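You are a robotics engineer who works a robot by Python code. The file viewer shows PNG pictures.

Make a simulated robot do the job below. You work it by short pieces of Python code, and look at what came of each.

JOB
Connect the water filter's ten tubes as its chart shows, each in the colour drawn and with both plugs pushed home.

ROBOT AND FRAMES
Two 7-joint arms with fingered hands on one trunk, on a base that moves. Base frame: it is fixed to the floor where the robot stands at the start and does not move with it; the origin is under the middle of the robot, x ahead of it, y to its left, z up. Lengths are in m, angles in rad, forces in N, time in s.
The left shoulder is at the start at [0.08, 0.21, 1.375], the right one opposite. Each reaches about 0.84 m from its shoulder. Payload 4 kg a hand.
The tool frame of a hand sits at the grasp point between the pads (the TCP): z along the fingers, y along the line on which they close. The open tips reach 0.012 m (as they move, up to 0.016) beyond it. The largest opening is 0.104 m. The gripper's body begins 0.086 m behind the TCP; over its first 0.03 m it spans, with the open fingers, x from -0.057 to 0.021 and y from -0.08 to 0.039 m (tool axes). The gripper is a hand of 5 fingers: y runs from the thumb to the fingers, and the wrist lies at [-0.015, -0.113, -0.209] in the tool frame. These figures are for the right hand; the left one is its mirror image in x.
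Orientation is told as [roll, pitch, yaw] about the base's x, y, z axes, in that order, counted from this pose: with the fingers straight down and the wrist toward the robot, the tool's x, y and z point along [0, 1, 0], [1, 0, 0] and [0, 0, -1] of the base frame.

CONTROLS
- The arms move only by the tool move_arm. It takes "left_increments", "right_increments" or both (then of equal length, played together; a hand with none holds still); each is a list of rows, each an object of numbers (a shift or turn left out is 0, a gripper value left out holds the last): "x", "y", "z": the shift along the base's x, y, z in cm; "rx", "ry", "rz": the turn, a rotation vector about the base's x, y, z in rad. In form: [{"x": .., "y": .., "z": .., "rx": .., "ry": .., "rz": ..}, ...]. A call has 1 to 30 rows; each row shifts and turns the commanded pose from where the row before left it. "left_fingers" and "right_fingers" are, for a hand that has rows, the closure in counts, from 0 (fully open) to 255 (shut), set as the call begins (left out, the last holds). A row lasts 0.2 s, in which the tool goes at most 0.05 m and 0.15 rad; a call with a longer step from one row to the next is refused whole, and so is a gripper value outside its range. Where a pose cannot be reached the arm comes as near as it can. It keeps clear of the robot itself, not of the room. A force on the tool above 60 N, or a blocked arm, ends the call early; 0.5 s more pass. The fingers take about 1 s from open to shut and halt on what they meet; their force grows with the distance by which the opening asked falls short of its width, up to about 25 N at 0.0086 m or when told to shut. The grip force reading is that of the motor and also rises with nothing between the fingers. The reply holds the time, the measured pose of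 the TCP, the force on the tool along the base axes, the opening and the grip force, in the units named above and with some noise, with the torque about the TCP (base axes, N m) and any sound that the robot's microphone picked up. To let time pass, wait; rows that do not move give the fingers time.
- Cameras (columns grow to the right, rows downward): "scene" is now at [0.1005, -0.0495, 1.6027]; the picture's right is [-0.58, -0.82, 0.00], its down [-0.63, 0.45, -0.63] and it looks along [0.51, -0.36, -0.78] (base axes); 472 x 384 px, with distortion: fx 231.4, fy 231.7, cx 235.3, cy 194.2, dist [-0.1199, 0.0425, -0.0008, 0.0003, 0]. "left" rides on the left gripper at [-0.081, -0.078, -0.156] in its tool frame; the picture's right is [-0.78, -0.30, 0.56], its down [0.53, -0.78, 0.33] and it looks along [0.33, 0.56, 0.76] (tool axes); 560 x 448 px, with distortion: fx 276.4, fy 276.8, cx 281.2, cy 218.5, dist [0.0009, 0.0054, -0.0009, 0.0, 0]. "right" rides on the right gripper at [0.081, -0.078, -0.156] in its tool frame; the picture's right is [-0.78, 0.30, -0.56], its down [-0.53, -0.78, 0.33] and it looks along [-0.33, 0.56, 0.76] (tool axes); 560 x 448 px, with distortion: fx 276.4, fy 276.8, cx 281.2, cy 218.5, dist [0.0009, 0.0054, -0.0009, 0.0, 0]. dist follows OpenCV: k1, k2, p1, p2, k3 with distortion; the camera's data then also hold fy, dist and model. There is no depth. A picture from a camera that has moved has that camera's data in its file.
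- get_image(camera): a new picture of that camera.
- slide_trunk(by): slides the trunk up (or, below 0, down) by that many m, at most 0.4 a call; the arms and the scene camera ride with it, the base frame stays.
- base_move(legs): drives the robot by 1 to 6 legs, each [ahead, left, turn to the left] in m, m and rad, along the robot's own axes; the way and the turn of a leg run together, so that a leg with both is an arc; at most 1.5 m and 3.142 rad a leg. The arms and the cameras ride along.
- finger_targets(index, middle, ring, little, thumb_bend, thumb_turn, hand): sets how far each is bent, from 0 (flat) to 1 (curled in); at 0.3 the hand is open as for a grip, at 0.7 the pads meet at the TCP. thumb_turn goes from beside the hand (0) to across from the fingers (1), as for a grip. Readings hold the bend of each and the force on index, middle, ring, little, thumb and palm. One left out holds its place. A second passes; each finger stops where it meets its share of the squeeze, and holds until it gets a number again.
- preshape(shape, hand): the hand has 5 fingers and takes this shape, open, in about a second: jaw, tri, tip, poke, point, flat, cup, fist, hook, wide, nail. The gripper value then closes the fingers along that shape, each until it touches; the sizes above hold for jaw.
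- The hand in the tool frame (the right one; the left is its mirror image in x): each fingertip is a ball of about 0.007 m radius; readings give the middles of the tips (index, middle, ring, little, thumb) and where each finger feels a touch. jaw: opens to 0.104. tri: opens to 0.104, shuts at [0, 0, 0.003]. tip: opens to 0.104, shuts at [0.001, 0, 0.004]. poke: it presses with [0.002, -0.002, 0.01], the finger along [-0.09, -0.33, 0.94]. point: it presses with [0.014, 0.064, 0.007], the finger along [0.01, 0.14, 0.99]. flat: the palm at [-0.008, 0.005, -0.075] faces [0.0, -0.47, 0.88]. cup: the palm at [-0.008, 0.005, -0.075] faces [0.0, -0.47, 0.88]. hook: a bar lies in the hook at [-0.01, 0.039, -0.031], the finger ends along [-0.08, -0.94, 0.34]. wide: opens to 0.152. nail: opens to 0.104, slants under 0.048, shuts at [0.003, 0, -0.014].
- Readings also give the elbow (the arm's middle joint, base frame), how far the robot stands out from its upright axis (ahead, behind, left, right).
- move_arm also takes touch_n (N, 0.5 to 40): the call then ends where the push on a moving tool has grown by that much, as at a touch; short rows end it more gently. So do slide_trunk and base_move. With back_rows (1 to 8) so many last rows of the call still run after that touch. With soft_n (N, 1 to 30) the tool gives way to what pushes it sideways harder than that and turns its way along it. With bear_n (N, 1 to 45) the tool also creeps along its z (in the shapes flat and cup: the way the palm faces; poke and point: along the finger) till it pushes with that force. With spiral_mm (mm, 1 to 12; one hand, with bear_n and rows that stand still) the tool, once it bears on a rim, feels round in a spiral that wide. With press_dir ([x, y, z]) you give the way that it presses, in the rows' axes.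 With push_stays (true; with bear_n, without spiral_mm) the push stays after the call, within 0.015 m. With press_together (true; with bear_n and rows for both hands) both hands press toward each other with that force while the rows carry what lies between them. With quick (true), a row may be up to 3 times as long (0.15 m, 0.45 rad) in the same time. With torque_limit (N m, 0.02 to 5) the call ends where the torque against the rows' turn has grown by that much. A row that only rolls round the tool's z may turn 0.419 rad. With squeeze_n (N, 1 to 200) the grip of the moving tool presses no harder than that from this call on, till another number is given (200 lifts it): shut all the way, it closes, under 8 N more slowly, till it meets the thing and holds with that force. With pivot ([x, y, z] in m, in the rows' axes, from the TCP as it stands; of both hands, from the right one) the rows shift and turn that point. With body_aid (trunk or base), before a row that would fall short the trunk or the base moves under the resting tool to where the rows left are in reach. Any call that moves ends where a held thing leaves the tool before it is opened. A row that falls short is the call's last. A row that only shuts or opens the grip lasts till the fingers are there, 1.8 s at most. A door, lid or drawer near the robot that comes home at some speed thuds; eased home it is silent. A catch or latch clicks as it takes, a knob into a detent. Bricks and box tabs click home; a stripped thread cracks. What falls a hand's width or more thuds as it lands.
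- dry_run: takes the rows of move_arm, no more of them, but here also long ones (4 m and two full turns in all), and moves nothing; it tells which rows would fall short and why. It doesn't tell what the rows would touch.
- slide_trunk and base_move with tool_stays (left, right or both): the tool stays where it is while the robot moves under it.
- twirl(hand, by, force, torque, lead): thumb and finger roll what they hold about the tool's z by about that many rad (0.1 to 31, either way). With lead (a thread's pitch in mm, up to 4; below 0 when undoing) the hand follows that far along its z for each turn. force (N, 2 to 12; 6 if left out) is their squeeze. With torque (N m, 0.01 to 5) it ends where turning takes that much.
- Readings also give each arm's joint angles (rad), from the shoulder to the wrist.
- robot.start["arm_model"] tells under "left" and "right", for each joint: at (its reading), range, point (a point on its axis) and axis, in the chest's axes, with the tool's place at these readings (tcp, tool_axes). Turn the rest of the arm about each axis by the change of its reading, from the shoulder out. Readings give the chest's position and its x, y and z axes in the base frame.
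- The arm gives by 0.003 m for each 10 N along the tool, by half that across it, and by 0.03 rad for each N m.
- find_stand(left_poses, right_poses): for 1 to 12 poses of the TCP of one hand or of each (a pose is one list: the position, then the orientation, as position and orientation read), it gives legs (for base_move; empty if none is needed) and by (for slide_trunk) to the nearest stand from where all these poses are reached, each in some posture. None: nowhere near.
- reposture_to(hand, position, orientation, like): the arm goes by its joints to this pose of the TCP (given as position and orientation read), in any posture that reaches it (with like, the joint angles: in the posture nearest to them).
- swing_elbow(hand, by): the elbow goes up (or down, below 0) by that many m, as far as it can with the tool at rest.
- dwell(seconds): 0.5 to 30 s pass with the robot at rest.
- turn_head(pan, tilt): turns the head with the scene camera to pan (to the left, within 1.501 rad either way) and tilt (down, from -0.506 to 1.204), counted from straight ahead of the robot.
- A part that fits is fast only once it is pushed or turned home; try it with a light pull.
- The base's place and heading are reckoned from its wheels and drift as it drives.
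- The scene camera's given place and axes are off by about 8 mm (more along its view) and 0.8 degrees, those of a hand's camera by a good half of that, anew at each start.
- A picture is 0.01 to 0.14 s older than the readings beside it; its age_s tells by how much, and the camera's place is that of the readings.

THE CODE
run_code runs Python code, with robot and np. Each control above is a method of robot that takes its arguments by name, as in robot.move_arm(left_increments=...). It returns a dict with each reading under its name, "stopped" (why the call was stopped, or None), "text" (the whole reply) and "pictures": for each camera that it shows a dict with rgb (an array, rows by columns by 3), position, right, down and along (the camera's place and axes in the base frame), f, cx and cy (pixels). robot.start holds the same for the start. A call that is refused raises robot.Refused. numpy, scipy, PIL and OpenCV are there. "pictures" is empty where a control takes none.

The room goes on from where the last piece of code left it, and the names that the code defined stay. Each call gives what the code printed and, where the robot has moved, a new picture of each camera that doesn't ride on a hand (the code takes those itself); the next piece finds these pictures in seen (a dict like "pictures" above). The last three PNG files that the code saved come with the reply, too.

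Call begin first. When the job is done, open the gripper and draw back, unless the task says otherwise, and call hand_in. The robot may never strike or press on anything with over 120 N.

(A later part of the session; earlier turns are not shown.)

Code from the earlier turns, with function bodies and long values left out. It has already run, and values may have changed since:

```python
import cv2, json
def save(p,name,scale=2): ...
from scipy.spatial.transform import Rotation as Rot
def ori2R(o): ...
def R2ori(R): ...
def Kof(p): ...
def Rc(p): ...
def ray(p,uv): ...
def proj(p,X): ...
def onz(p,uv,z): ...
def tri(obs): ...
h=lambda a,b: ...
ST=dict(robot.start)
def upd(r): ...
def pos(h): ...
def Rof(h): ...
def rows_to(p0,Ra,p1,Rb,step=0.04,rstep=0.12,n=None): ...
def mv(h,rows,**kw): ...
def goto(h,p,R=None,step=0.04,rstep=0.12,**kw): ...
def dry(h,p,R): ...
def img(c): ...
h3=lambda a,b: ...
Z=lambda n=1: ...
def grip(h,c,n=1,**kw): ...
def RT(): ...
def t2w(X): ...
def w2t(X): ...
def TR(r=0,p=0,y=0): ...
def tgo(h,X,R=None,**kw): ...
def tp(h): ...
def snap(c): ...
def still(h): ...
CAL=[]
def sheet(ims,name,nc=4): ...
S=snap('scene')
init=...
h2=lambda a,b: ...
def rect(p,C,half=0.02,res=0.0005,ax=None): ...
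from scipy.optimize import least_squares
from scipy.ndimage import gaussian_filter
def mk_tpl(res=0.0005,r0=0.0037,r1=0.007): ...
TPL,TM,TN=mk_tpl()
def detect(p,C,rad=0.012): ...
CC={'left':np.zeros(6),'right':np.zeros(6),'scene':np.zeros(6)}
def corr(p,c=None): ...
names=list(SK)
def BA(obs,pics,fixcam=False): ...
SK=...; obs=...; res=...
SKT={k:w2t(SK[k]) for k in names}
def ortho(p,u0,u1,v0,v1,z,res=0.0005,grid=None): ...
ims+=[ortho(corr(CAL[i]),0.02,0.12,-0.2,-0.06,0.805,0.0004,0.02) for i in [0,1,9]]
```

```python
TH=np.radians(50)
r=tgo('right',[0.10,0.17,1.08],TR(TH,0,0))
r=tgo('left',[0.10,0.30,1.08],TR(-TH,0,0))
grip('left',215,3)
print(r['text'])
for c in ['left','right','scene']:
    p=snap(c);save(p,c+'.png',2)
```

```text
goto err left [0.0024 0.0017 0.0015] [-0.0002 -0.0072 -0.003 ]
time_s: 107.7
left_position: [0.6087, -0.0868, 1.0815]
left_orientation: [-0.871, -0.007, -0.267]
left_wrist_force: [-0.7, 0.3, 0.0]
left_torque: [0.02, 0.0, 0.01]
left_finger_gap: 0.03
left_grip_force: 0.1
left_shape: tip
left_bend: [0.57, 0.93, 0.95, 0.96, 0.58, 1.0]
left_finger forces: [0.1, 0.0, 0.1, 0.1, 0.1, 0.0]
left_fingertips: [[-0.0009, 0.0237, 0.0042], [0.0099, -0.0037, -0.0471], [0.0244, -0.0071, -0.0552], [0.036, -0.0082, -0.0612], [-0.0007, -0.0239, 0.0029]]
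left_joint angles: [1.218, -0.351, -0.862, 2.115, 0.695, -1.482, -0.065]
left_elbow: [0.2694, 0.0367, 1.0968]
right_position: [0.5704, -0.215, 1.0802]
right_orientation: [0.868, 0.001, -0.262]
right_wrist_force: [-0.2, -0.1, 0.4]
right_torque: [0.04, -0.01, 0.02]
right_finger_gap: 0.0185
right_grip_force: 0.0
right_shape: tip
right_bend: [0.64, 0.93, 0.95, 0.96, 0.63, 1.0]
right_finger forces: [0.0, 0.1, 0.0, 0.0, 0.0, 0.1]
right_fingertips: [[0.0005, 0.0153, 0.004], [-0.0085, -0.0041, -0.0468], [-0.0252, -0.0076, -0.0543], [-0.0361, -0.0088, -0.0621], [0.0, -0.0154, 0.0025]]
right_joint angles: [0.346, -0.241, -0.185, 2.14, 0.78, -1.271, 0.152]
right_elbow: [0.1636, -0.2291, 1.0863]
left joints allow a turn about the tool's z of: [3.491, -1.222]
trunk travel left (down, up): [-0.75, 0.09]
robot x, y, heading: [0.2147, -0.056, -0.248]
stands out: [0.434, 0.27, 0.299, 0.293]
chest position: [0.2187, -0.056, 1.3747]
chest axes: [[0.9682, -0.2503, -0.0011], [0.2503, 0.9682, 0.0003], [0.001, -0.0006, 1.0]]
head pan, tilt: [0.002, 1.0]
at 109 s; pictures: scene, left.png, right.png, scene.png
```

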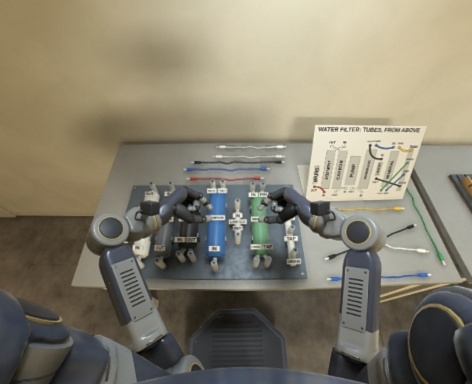

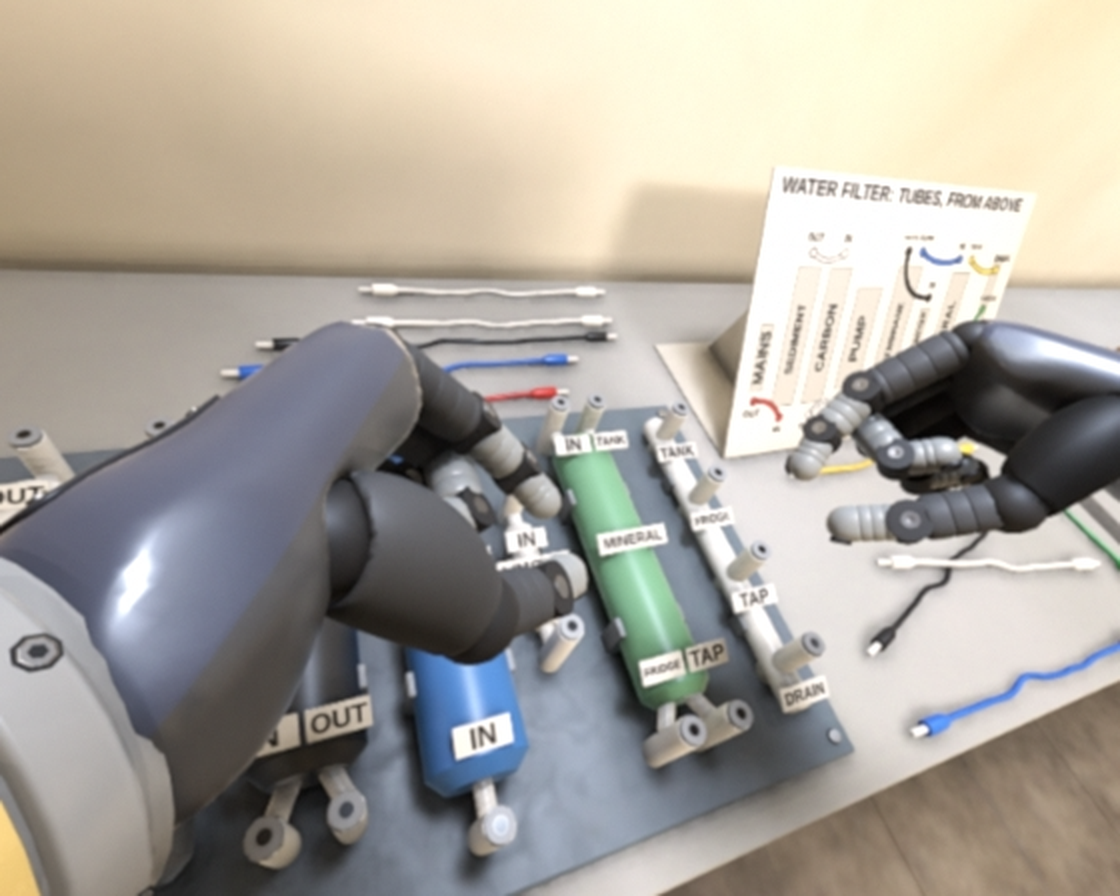

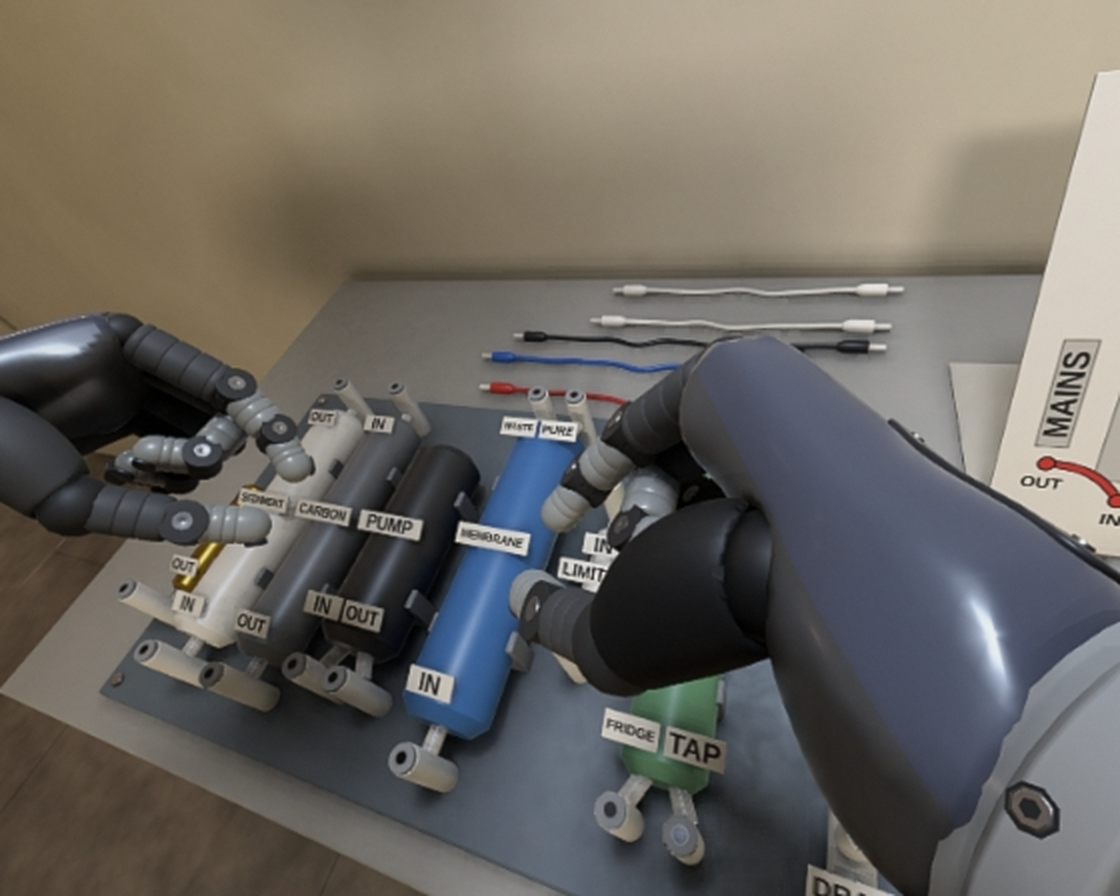

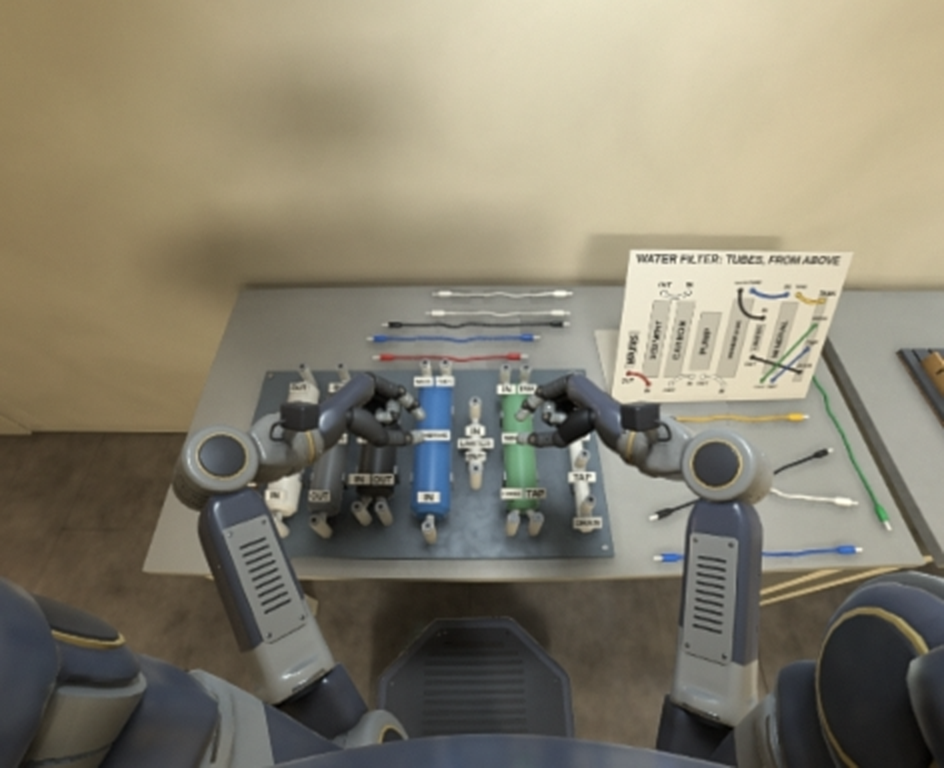

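```python
def unit(v): v=np.array(v,float); return v/np.linalg.norm(v)
def Rgrip(h,a,y,th=TH):
    "a, y in table frame; returns world rotation"
    a=unit(a); y=np.array(y,float); y=unit(y-a*(y@a)); b=np.cross(y,a); s=1 if h=='right' else -1
    z=np.cos(th)*a+s*np.sin(th)*b; x=np.cross(y,z)
    return RT()@np.array([x,y,z]).T
PIN={'right':np.array([0.0005,0,0.0036]),'left':np.array([-0.0005,0,0.0036])}
def pgo(h,Xt,R,**kw): return goto(h,t2w(Xt)-R@PIN[h],R,**kw)
def pp(h): return w2t(pos(h)+Rof(h)@PIN[h])
def look(c):
    return corr(snap(c))
R=Rgrip('right',[-0.12,-1,0],[1,0,0])
print(dry('right',t2w([0.08,-0.46,0.81]),R))
r=upd(robot.slide_trunk(by=-0.08))
r=pgo('right',[0.08,-0.30,1.0],TR(0,0,-0.1));still('right')
A=look('right')
r=pgo('right',[0.08,-0.46,0.90],R);still('right')
B=look('right')
print(r['text'])
save(B,'right.png',2)
sheet([ortho(p,0.03,0.13,-0.52,-0.38,0.8065,0.0003,0.01) for p in [A,B]],'a.png',2)
```

```text
every row is in reach
right fingertips at the last pose, as now bent (base frame): [[0.403, -0.823, 0.806], [0.395, -0.793, 0.851], [0.389, -0.798, 0.868], [0.386, -0.801, 0.88], [0.374, -0.812, 0.807]]
time_s: 116.1
left_position: [0.6068, -0.0878, 1.0004]
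left_orientation: [-0.871, -0.007, -0.269]
left_wrist_force: [0.6, -0.7, 0.4]
left_torque: [0.0, 0.0, -0.01]
left_finger_gap: 0.016
left_grip_force: 0.0
left_shape: tip
left_bend: [0.64, 0.93, 0.95, 0.96, 0.64, 1.0]
left_finger forces: [0.0, 0.0, 0.0, 0.1, 0.0, 0.1]
left_fingertips: [[-0.0001, 0.0142, 0.0039], [0.0099, -0.0037, -0.0471], [0.0244, -0.0071, -0.0552], [0.036, -0.0082, -0.0612], [0.0001, -0.0156, 0.0036]]
left_joint angles: [1.23, -0.361, -0.864, 2.115, 0.693, -1.489, -0.079]
left_elbow: [0.266, 0.0378, 1.02]
right_position: [0.391, -0.817, 0.9016]
right_orientation: [-0.698, -0.002, -0.381]
right_wrist_force: [0.2, 0.0, -0.3]
right_torque: [0.03, 0.03, 0.04]
right_finger_gap: 0.0185
right_grip_force: 0.1
right_shape: tip
right_bend: [0.64, 0.93, 0.95, 0.96, 0.63, 1.0]
right_finger forces: [0.1, 0.0, 0.0, 0.0, 0.0, 0.1]
right_fingertips: [[0.0005, 0.0153, 0.004], [-0.0085, -0.0041, -0.0468], [-0.0252, -0.0076, -0.0543], [-0.0361, -0.0088, -0.0621], [0.0, -0.0154, 0.0025]]
right_joint angles: [1.005, 0.393, 0.12, 1.328, 0.26, -0.846, -1.332]
right_elbow: [0.2752, -0.3685, 1.0101]
right joints allow a turn about the tool's z of: [0.524, -2.618]
trunk travel left (down, up): [-0.67, 0.17]
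robot x, y, heading: [0.2147, -0.056, -0.248]
stands out: [0.429, 0.27, 0.299, 0.715]
chest position: [0.2184, -0.0586, 1.2949]
chest axes: [[0.9682, -0.2503, -0.0015], [0.2503, 0.9682, 0.0014], [0.0011, -0.0018, 1.0]]
head pan, tilt: [0.002, 1.0]
at 116 s; pictures: scene, right.png, a.png
```

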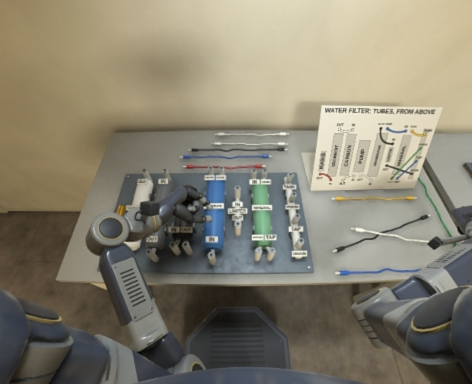

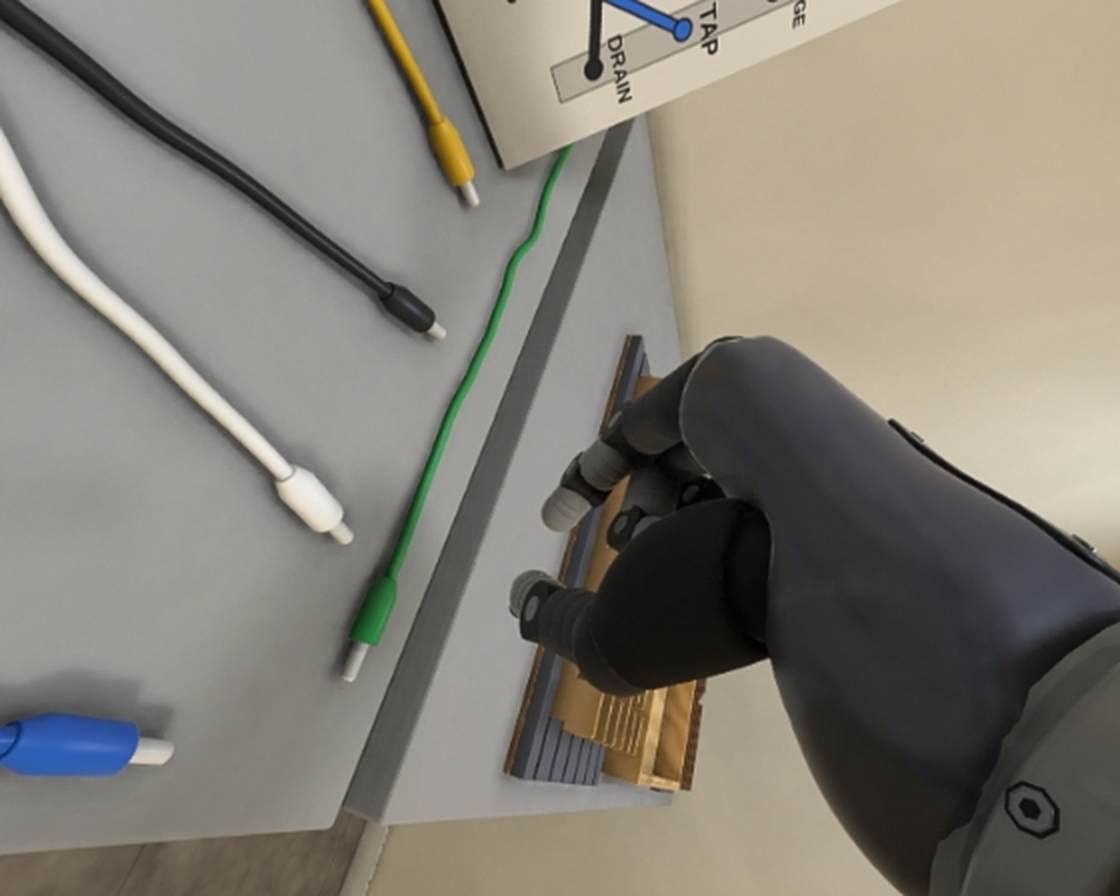

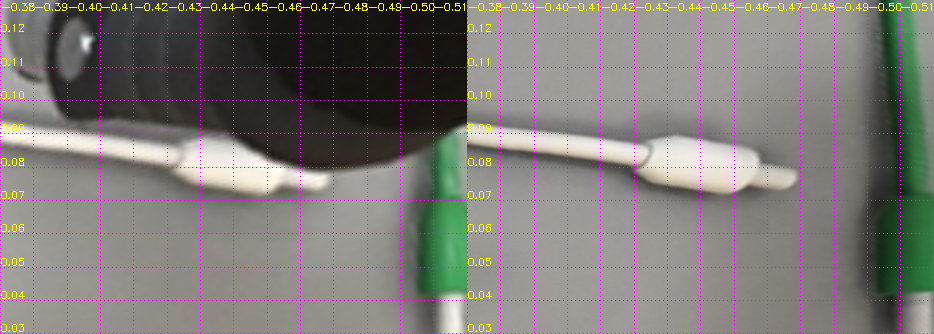

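```python
grip('right',185,2)
R=Rgrip('right',[-0.15,-1,0],[1,0,0])
r=pgo('right',[0.080,-0.451,0.83],R)
r=pgo('right',[0.080,-0.451,0.813],R,step=0.006)
print(pp('right'))
def dz(d,n): return [dict(z=d*100) for _ in range(n)]
r=mv('right',dz(-0.0005,20),touch_n=2.0)
print(pp('right'),r['right_wrist_force'],r['right_finger forces'],r['right_fingertips'],r['right_finger_gap'])
B=look('right');save(B,'right.png',2)
```

```text
[ 0.0797 -0.4511  0.8128]
STOPPED stopped in row 12 (right hand): the force on the tool changed by as much as was asked; the commanded pose now lies on the row's line, as far along as the tool got
[ 0.0805 -0.4504  0.8085] [-0.4, 0.1, 1.1] [0.9, 0.0, 0.0, 0.1, 0.7, 0.0] [[-0.0001, 0.0216, 0.0041], [-0.0088, -0.0043, -0.0482], [-0.0252, -0.0076, -0.0543], [-0.0361, -0.0088, -0.0621], [-0.0008, -0.0213, 0.003]] 0.0251
at 122 s; pictures: scene, right.png
```

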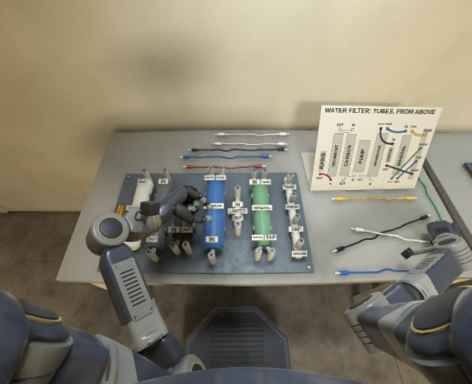

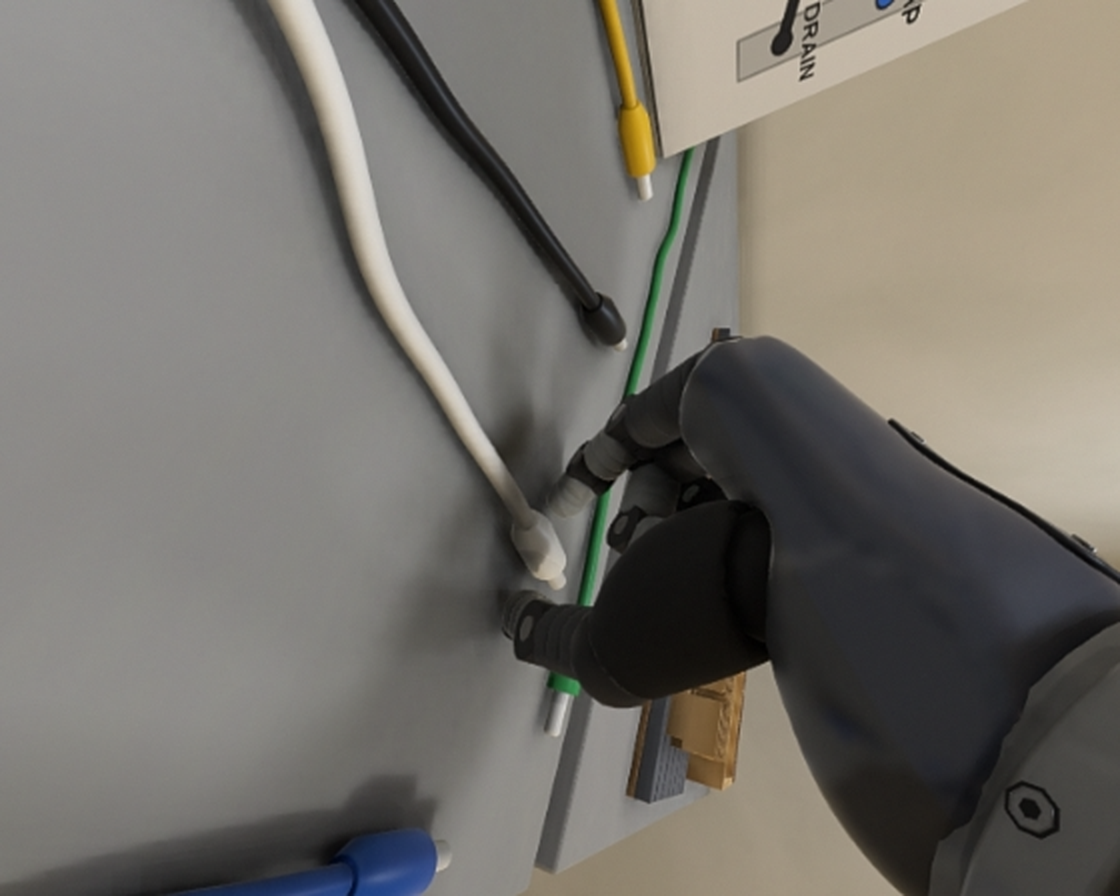

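```python
def st(h):
    print(h,'pp',pp(h),'F',ST[h+'_wrist_force'],'gap',ST[h+'_finger_gap'],'gf',ST[h+'_grip_force'],'ff',ST[h+'_finger forces'],'tips',ST[h+'_fingertips'][0],ST[h+'_fingertips'][4],[ (k,v) for k,v in ST.items() if k.startswith(h) and 'touch' in k])
r=grip('right',255,3,squeeze_n=7);st('right');print(r['text'])
A=look('right')
r=mv('right',dz(0.005,4));st('right')
B=look('right')
def crop(p,c,w=70,s=5):
    x,y=int(c[0]),int(c[1]); im=cv2.copyMakeBorder(p['rgb'],200,200,200,200,cv2.BORDER_CONSTANT)
    x=min(max(x,-100),660);y=min(max(y,-100),548)
    return cv2.resize(im[y-w+200:y+w+200,x-w+200:x+w+200],None,fx=s,fy=s,interpolation=cv2.INTER_CUBIC)
sheet([crop(A,(275,275)),crop(B,(275,275))],'a.png',2)
```

```text
right pp [ 0.0792 -0.4501  0.809 ] F [0.6, 0.1, 3.4] gap 0.0079 gf 6.9 ff [6.6, 0.0, 0.1, 0.0, 3.6, 0.1] tips [0.0014, 0.0105, 0.0041] [-0.0009, -0.0134, 0.003] [('right_touch', [[0.0023, 0.009, 0.0088], None, None, None, [0.0002, -0.007, 0.0028]])]
time_s: 123.3
left_position: [0.607, -0.0881, 1.0003]
left_orientation: [-0.871, -0.007, -0.269]
left_wrist_force: [1.1, 0.1, 0.0]
left_mean force: [0.02, -0.06, -0.16]
left_torque: [-0.01, -0.04, 0.04]
left_finger_gap: 0.016
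left_grip_force: 0.0
left_shape: tip
left_bend: [0.64, 0.93, 0.95, 0.96, 0.64, 1.0]
left_finger forces: [0.0, 0.1, 0.0, 0.1, 0.0, 0.0]
left_fingertips: [[-0.0001, 0.0142, 0.0039], [0.0099, -0.0037, -0.0471], [0.0244, -0.0071, -0.0552], [0.036, -0.0082, -0.0612], [0.0001, -0.0156, 0.0036]]
left_joint angles: [1.23, -0.361, -0.864, 2.115, 0.691, -1.489, -0.079]
left_elbow: [0.266, 0.0378, 1.02]
right_position: [0.3913, -0.8054, 0.8121]
right_orientation: [-0.705, 0.0, -0.414]
right_wrist_force: [0.6, 0.1, 3.4]
right_mean force: [0.38, -0.29, 2.36]
right_torque: [-0.03, -0.04, -0.03]
right_finger_gap: 0.0079
right_grip_force: 6.9
right_shape: tip
right_bend: [0.66, 0.94, 0.96, 0.97, 0.66, 1.0]
right_finger forces: [6.6, 0.0, 0.1, 0.0, 3.6, 0.1]
right_fingertips: [[0.0014, 0.0105, 0.0041], [-0.0088, -0.0043, -0.0482], [-0.025, -0.0068, -0.0564], [-0.036, -0.0072, -0.063], [-0.0009, -0.0134, 0.003]]
right_touch: [[0.0023, 0.009, 0.0088], -, -, -, [0.0002, -0.007, 0.0028]]
right_joint angles: [0.988, 0.335, 0.113, 1.094, 0.305, -0.545, -1.384]
right_elbow: [0.268, -0.3559, 1.0064]
right joints allow a turn about the tool's z of: [0.524, -1.92]
trunk travel left (down, up): [-0.67, 0.17]
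robot x, y, heading: [0.2147, -0.056, -0.248]
stands out: [0.429, 0.27, 0.299, 0.704]
chest position: [0.218, -0.0561, 1.2942]
chest axes: [[0.9682, -0.2502, -0.0014], [0.2502, 0.9682, 0.0008], [0.0011, -0.0012, 1.0]]
head pan, tilt: [0.002, 1.0]
right pp [ 0.0794 -0.4503  0.8295] F [-0.5, -1.0, -0.6] gap 0.0078 gf 3.1 ff [3.5, 0.0, 0.1, 0.0, 3.5, 0.1] tips [0.0014, 0.0105, 0.0041] [-0.0009, -0.0134, 0.003] [('right_touch', [[0.0002, 0.0058, 0.0035], None, None, None, [0.0004, -0.0067, 0.003]])]
at 125 s; pictures: scene, a.png
```

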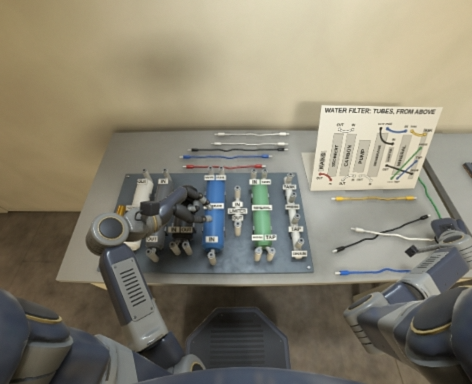

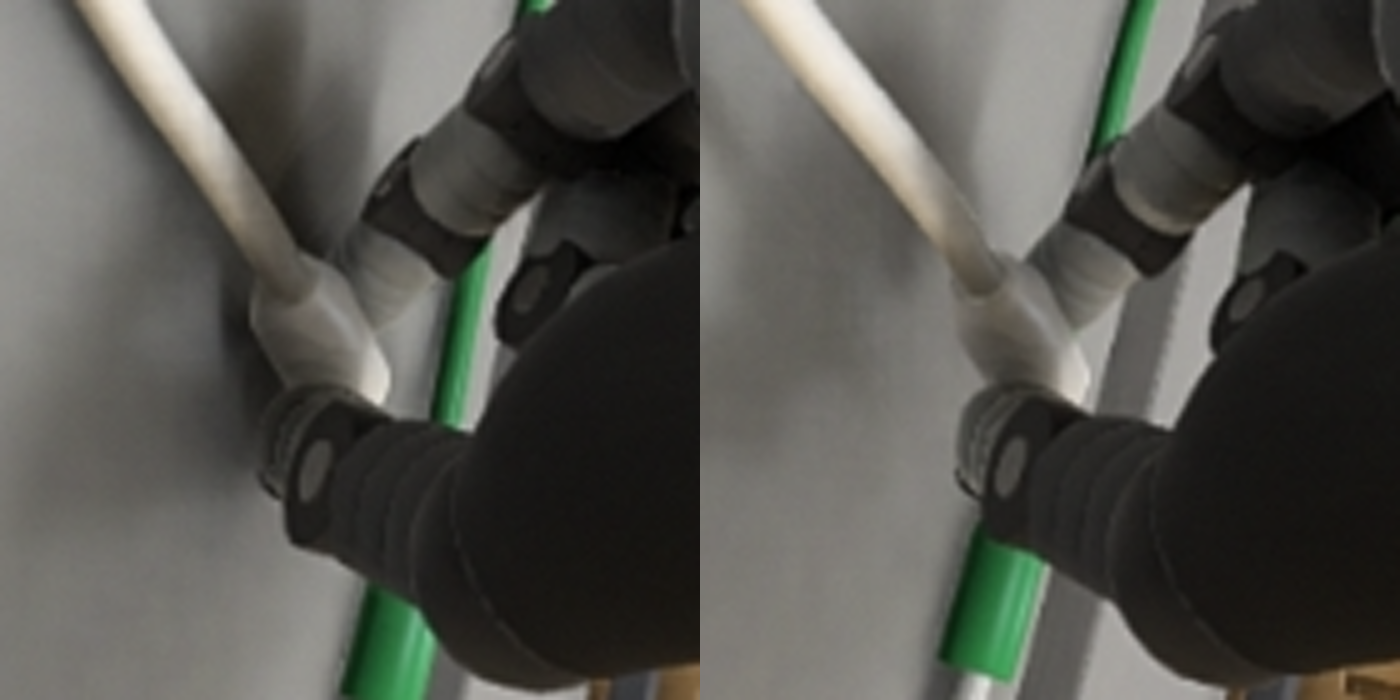

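```python
r=grip('right',255,3,squeeze_n=15);st('right')
A=look('right')
r=tgo('left',[0.10,0.15,1.08],TR(-TH,0,0))
r=pgo('right',[0.09,-0.40,0.93],Rof('right'),step=0.02);st('right')
B=look('right')
sheet([crop(A,(275,275)),crop(B,(275,275))],'a.png',2)
save(look('left'),'left.png',2)
r=upd(robot.turn_head(pan=-0.35,tilt=1.0))
save(look('scene'),'scene.png',2.5)
```

```text
right pp [ 0.0796 -0.4502  0.8293] F [0.0, -0.2, -0.5] gap 0.0077 gf 6.6 ff [6.2, 0.0, 0.0, 0.0, 6.2, 0.0] tips [0.0014, 0.0105, 0.0041] [0.0005, -0.0121, 0.0032] [('right_touch', [[0.0008, 0.0059, 0.004], None, None, None, [-0.0003, -0.007, 0.0031]])]
right pp [ 0.0891 -0.3998  0.9274] F [0.3, -0.3, -0.7] gap 0.0077 gf 6.4 ff [6.1, 0.0, 0.0, 0.0, 6.0, 0.1] tips [0.0014, 0.0105, 0.0041] [0.0005, -0.0121, 0.0032] [('right_touch', [[0.0014, 0.0064, 0.0048], None, None, None, [0.0012, -0.0073, 0.0029]])]
at 131 s; pictures: scene, a.png, left.png, scene.png
```

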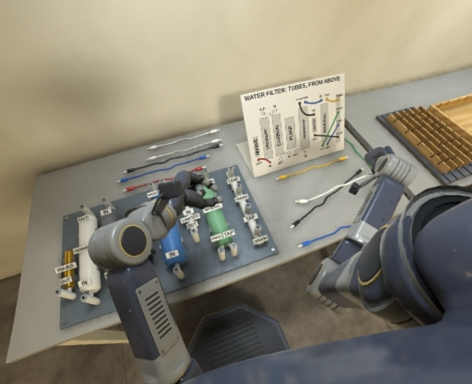

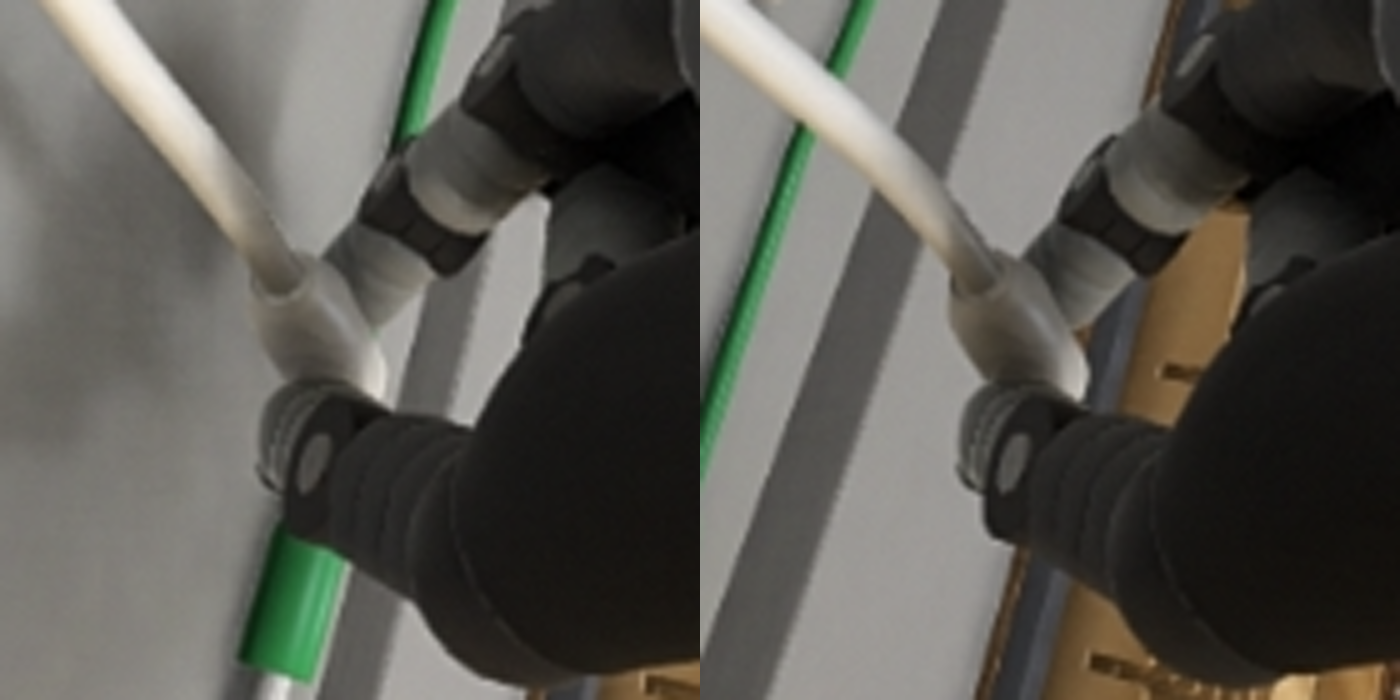

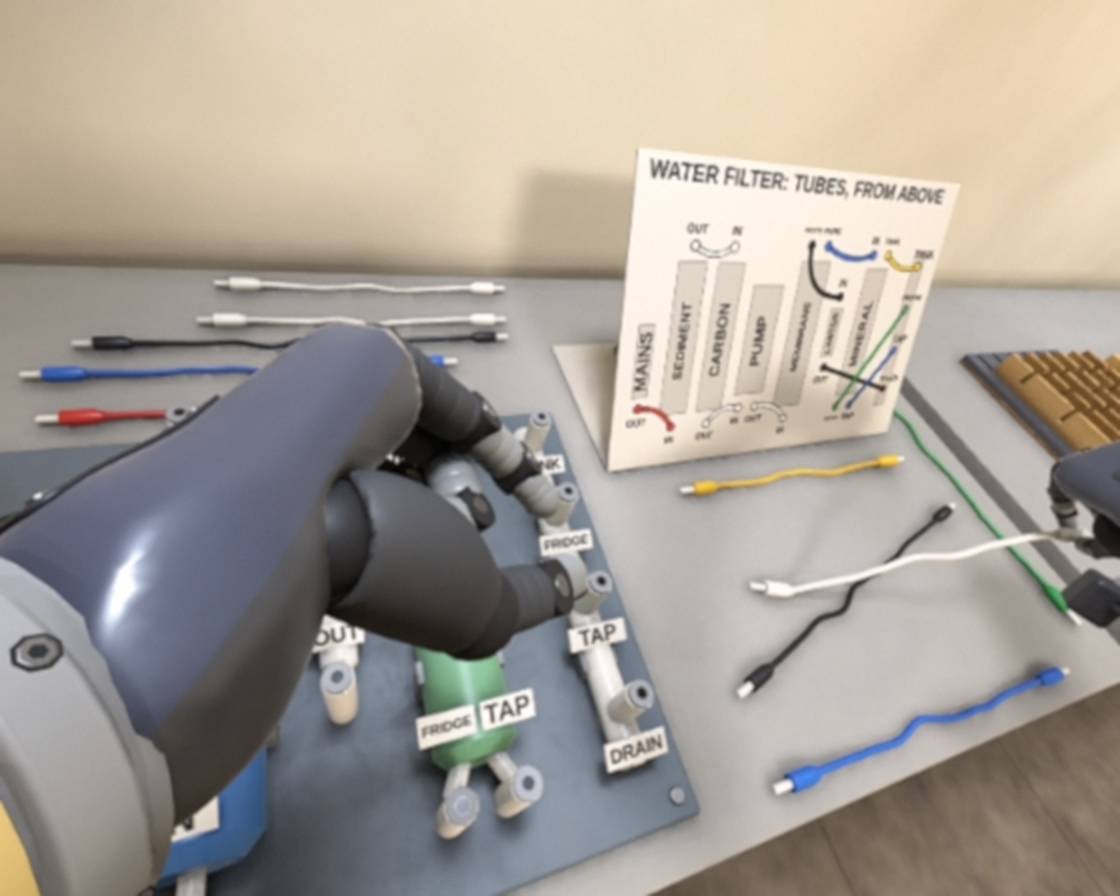

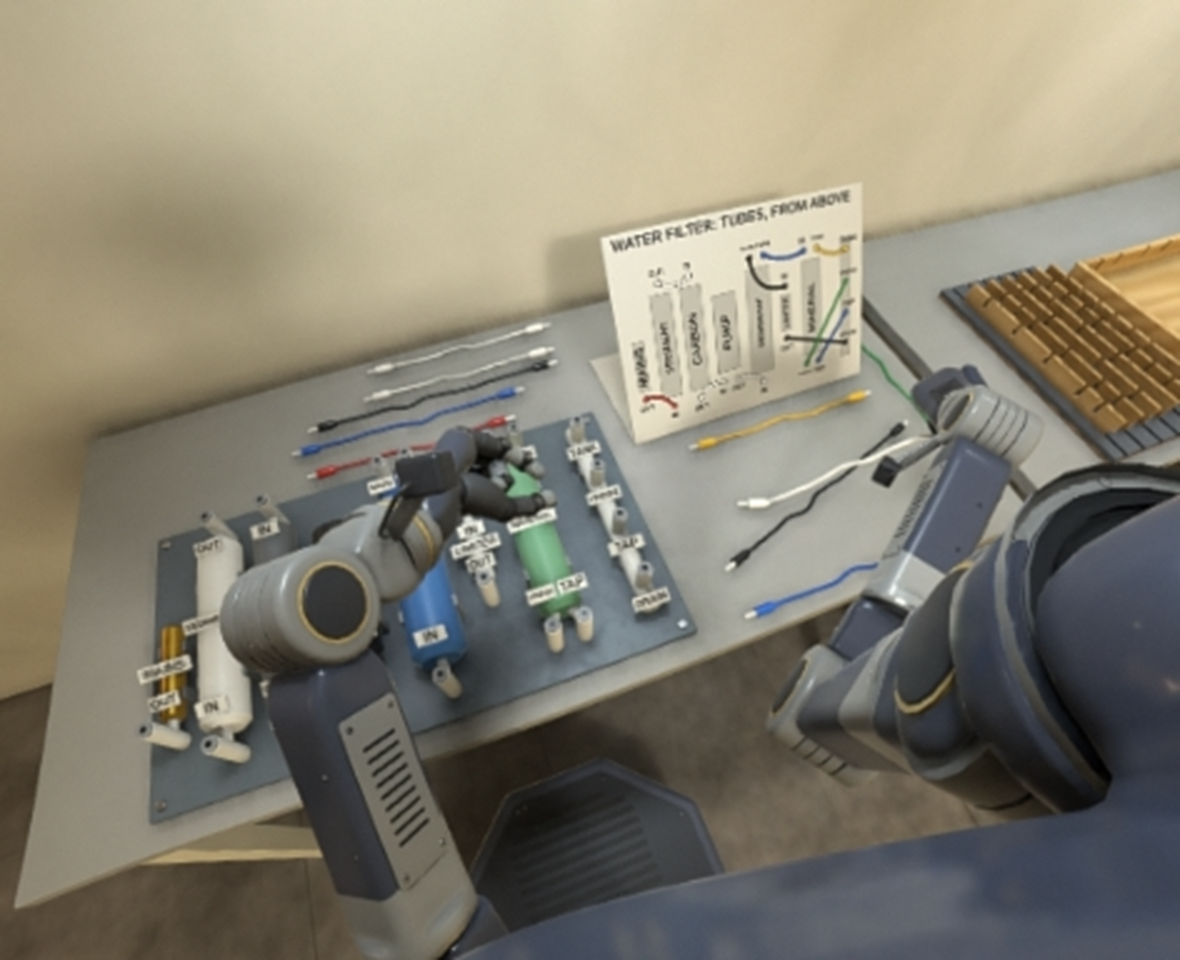

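```python
r=grip('right',255,4,squeeze_n=200);st('right')
A=look('right')
r=pgo('right',[0.10,-0.33,1.05],Rof('right'),step=0.02);st('right')
r=pgo('right',[0.10,-0.28,1.13],Rgrip('right',[0,-1,-0.84],[1,0,0]),step=0.02);st('right')
upd(robot.dwell(seconds=1.5))
B=look('right')
sheet([crop(A,(275,275)),crop(B,(275,275))],'a.png',2)
save(look('left'),'left.png',2)
save(look('scene'),'scene.png',2.5)
```

```text
right pp [ 0.0907 -0.4003  0.9285] F [-0.1, 0.5, -0.6] gap 0.0067 gf 11.0 ff [11.1, 0.1, 0.0, 0.0, 11.1, 0.0] tips [0.0022, 0.0106, 0.0042] [0.0005, -0.012, 0.003] [('right_touch', [[0.0026, 0.0056, 0.0043], None, None, None, [0.0013, -0.0078, 0.0031]])]
right pp [ 0.0986 -0.3297  1.0498] F [0.5, 0.1, -0.9] gap 0.0067 gf 10.8 ff [11.1, 0.1, 0.0, 0.0, 11.1, 0.0] tips [0.0022, 0.0106, 0.0042] [0.0005, -0.012, 0.003] [('right_touch', [[0.001, 0.0065, 0.0043], None, None, None, [0.0015, -0.0057, 0.0029]])]
right pp [ 0.1004 -0.2803  1.13  ] F [0.5, 0.5, -0.4] gap 0.006 gf 10.8 ff [10.4, 0.1, 0.1, 0.0, 10.3, 0.1] tips [0.0022, 0.0096, 0.0055] [0.0023, -0.0112, 0.0035] [('right_touch', [[0.001, 0.0059, 0.0037], None, None, None, [0.0025, -0.0059, 0.0027]])]
at 138 s; pictures: scene, a.png, left.png, scene.png
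```

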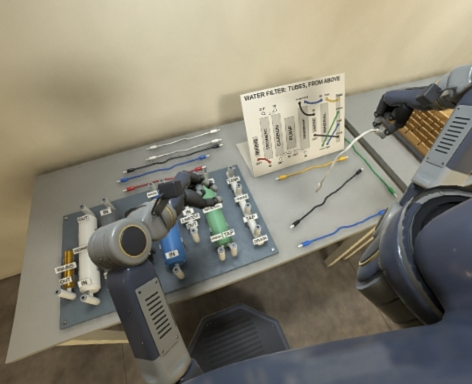

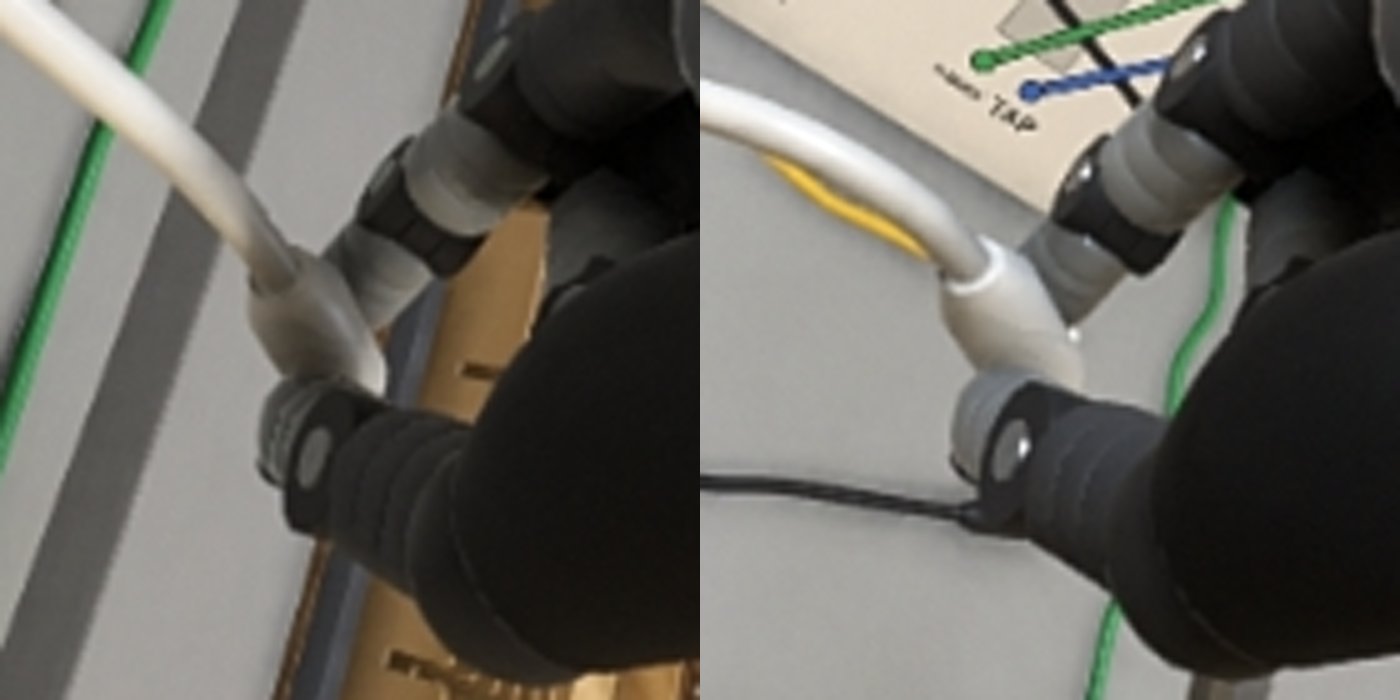

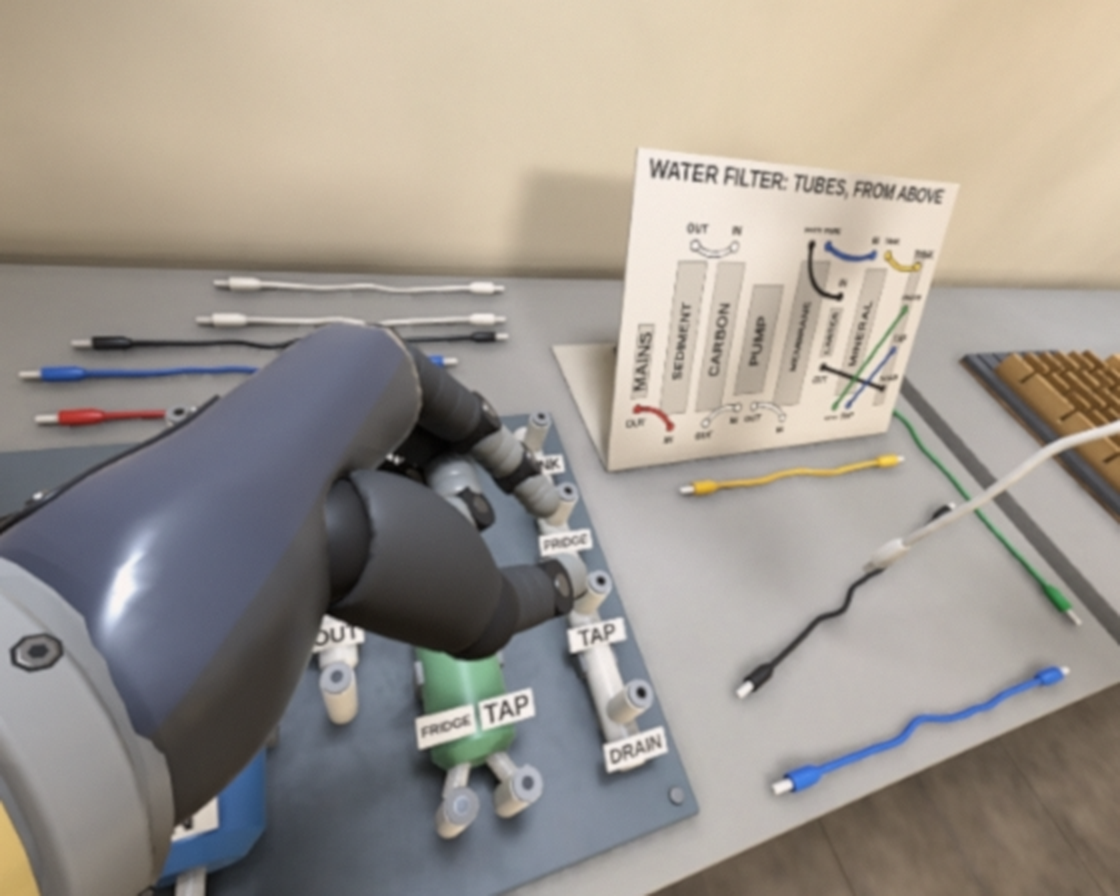

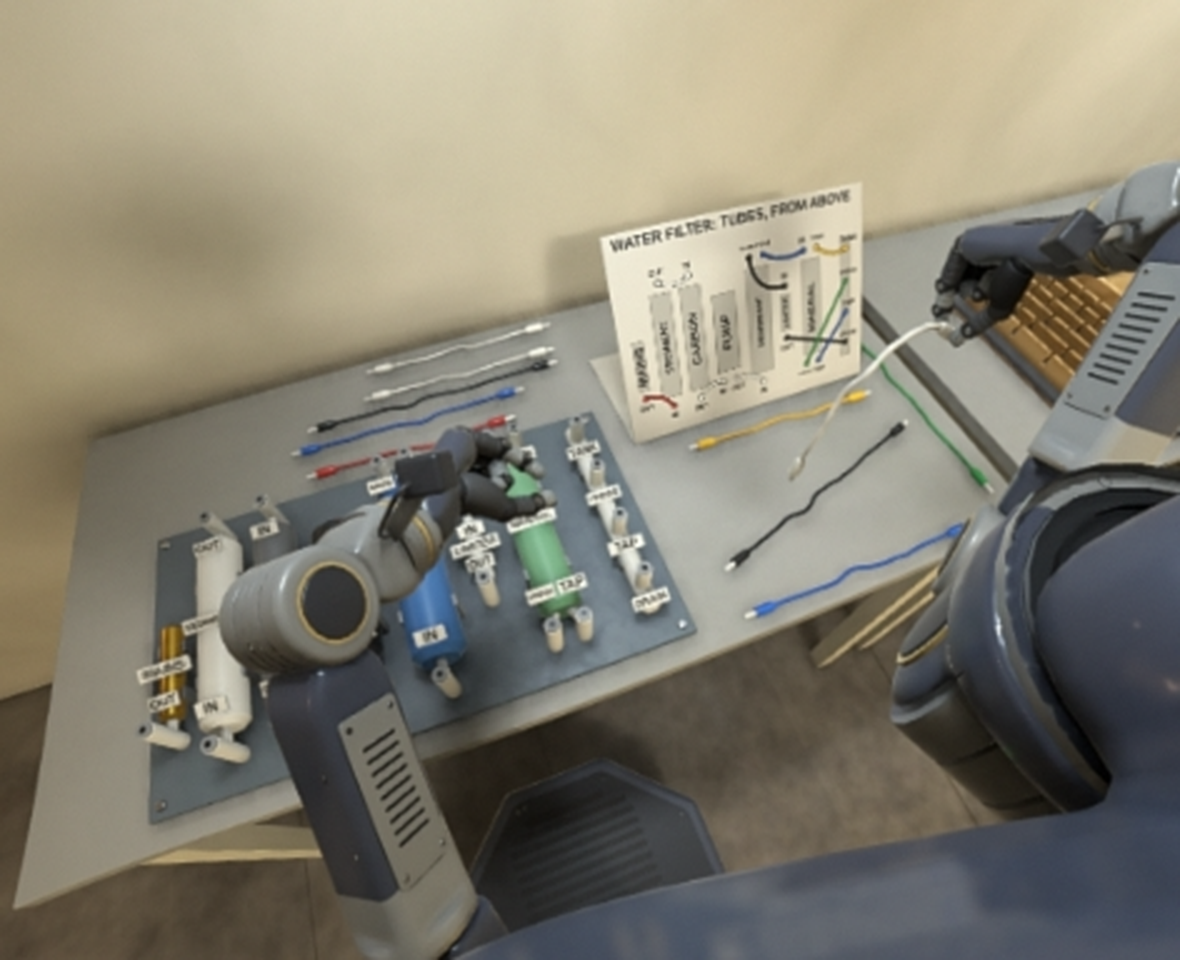

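```python
r=grip('right',255,2,squeeze_n=18);st('right')
r=tgo('left',[0.10,0.36,1.08],TR(-TH,0,0))
r=pgo('right',[0.10,-0.25,1.20],Rof('right'),step=0.02)
r=pgo('right',[0.10,0.02,1.20],Rof('right'),step=0.02);st('right')
upd(robot.turn_head(pan=0.0,tilt=1.0))
upd(robot.dwell(seconds=2))
V=[look(c) for c in ['left','right','scene']]
for p in V: save(p,p['cam']+'.png',2)
```

```text
right pp [ 0.1004 -0.2804  1.13  ] F [0.1, -0.4, -0.4] gap 0.0055 gf 8.6 ff [8.4, 0.0, 0.1, 0.1, 8.3, 0.1] tips [0.0009, 0.0101, 0.0054] [0.0023, -0.0112, 0.0035] [('right_touch', [[0.0019, 0.0061, 0.0033], None, None, None, [0.001, -0.0058, 0.0029]])]
goto err left [ 0.0031 -0.0009  0.0005] [-0.0053  0.0045  0.003 ]
right pp [0.0997 0.0205 1.2001] F [0.2, 0.0, -0.2] gap 0.0049 gf 8.0 ff [7.8, 0.1, 0.0, 0.0, 7.9, 0.0] tips [0.0011, 0.0109, 0.0049] [-0.0001, -0.0112, 0.003] [('right_touch', [[0.0015, 0.0066, 0.0044], None, None, None, [-0.0002, -0.0062, 0.0026]])]
at 150 s; pictures: scene, left.png, right.png, scene.png
```

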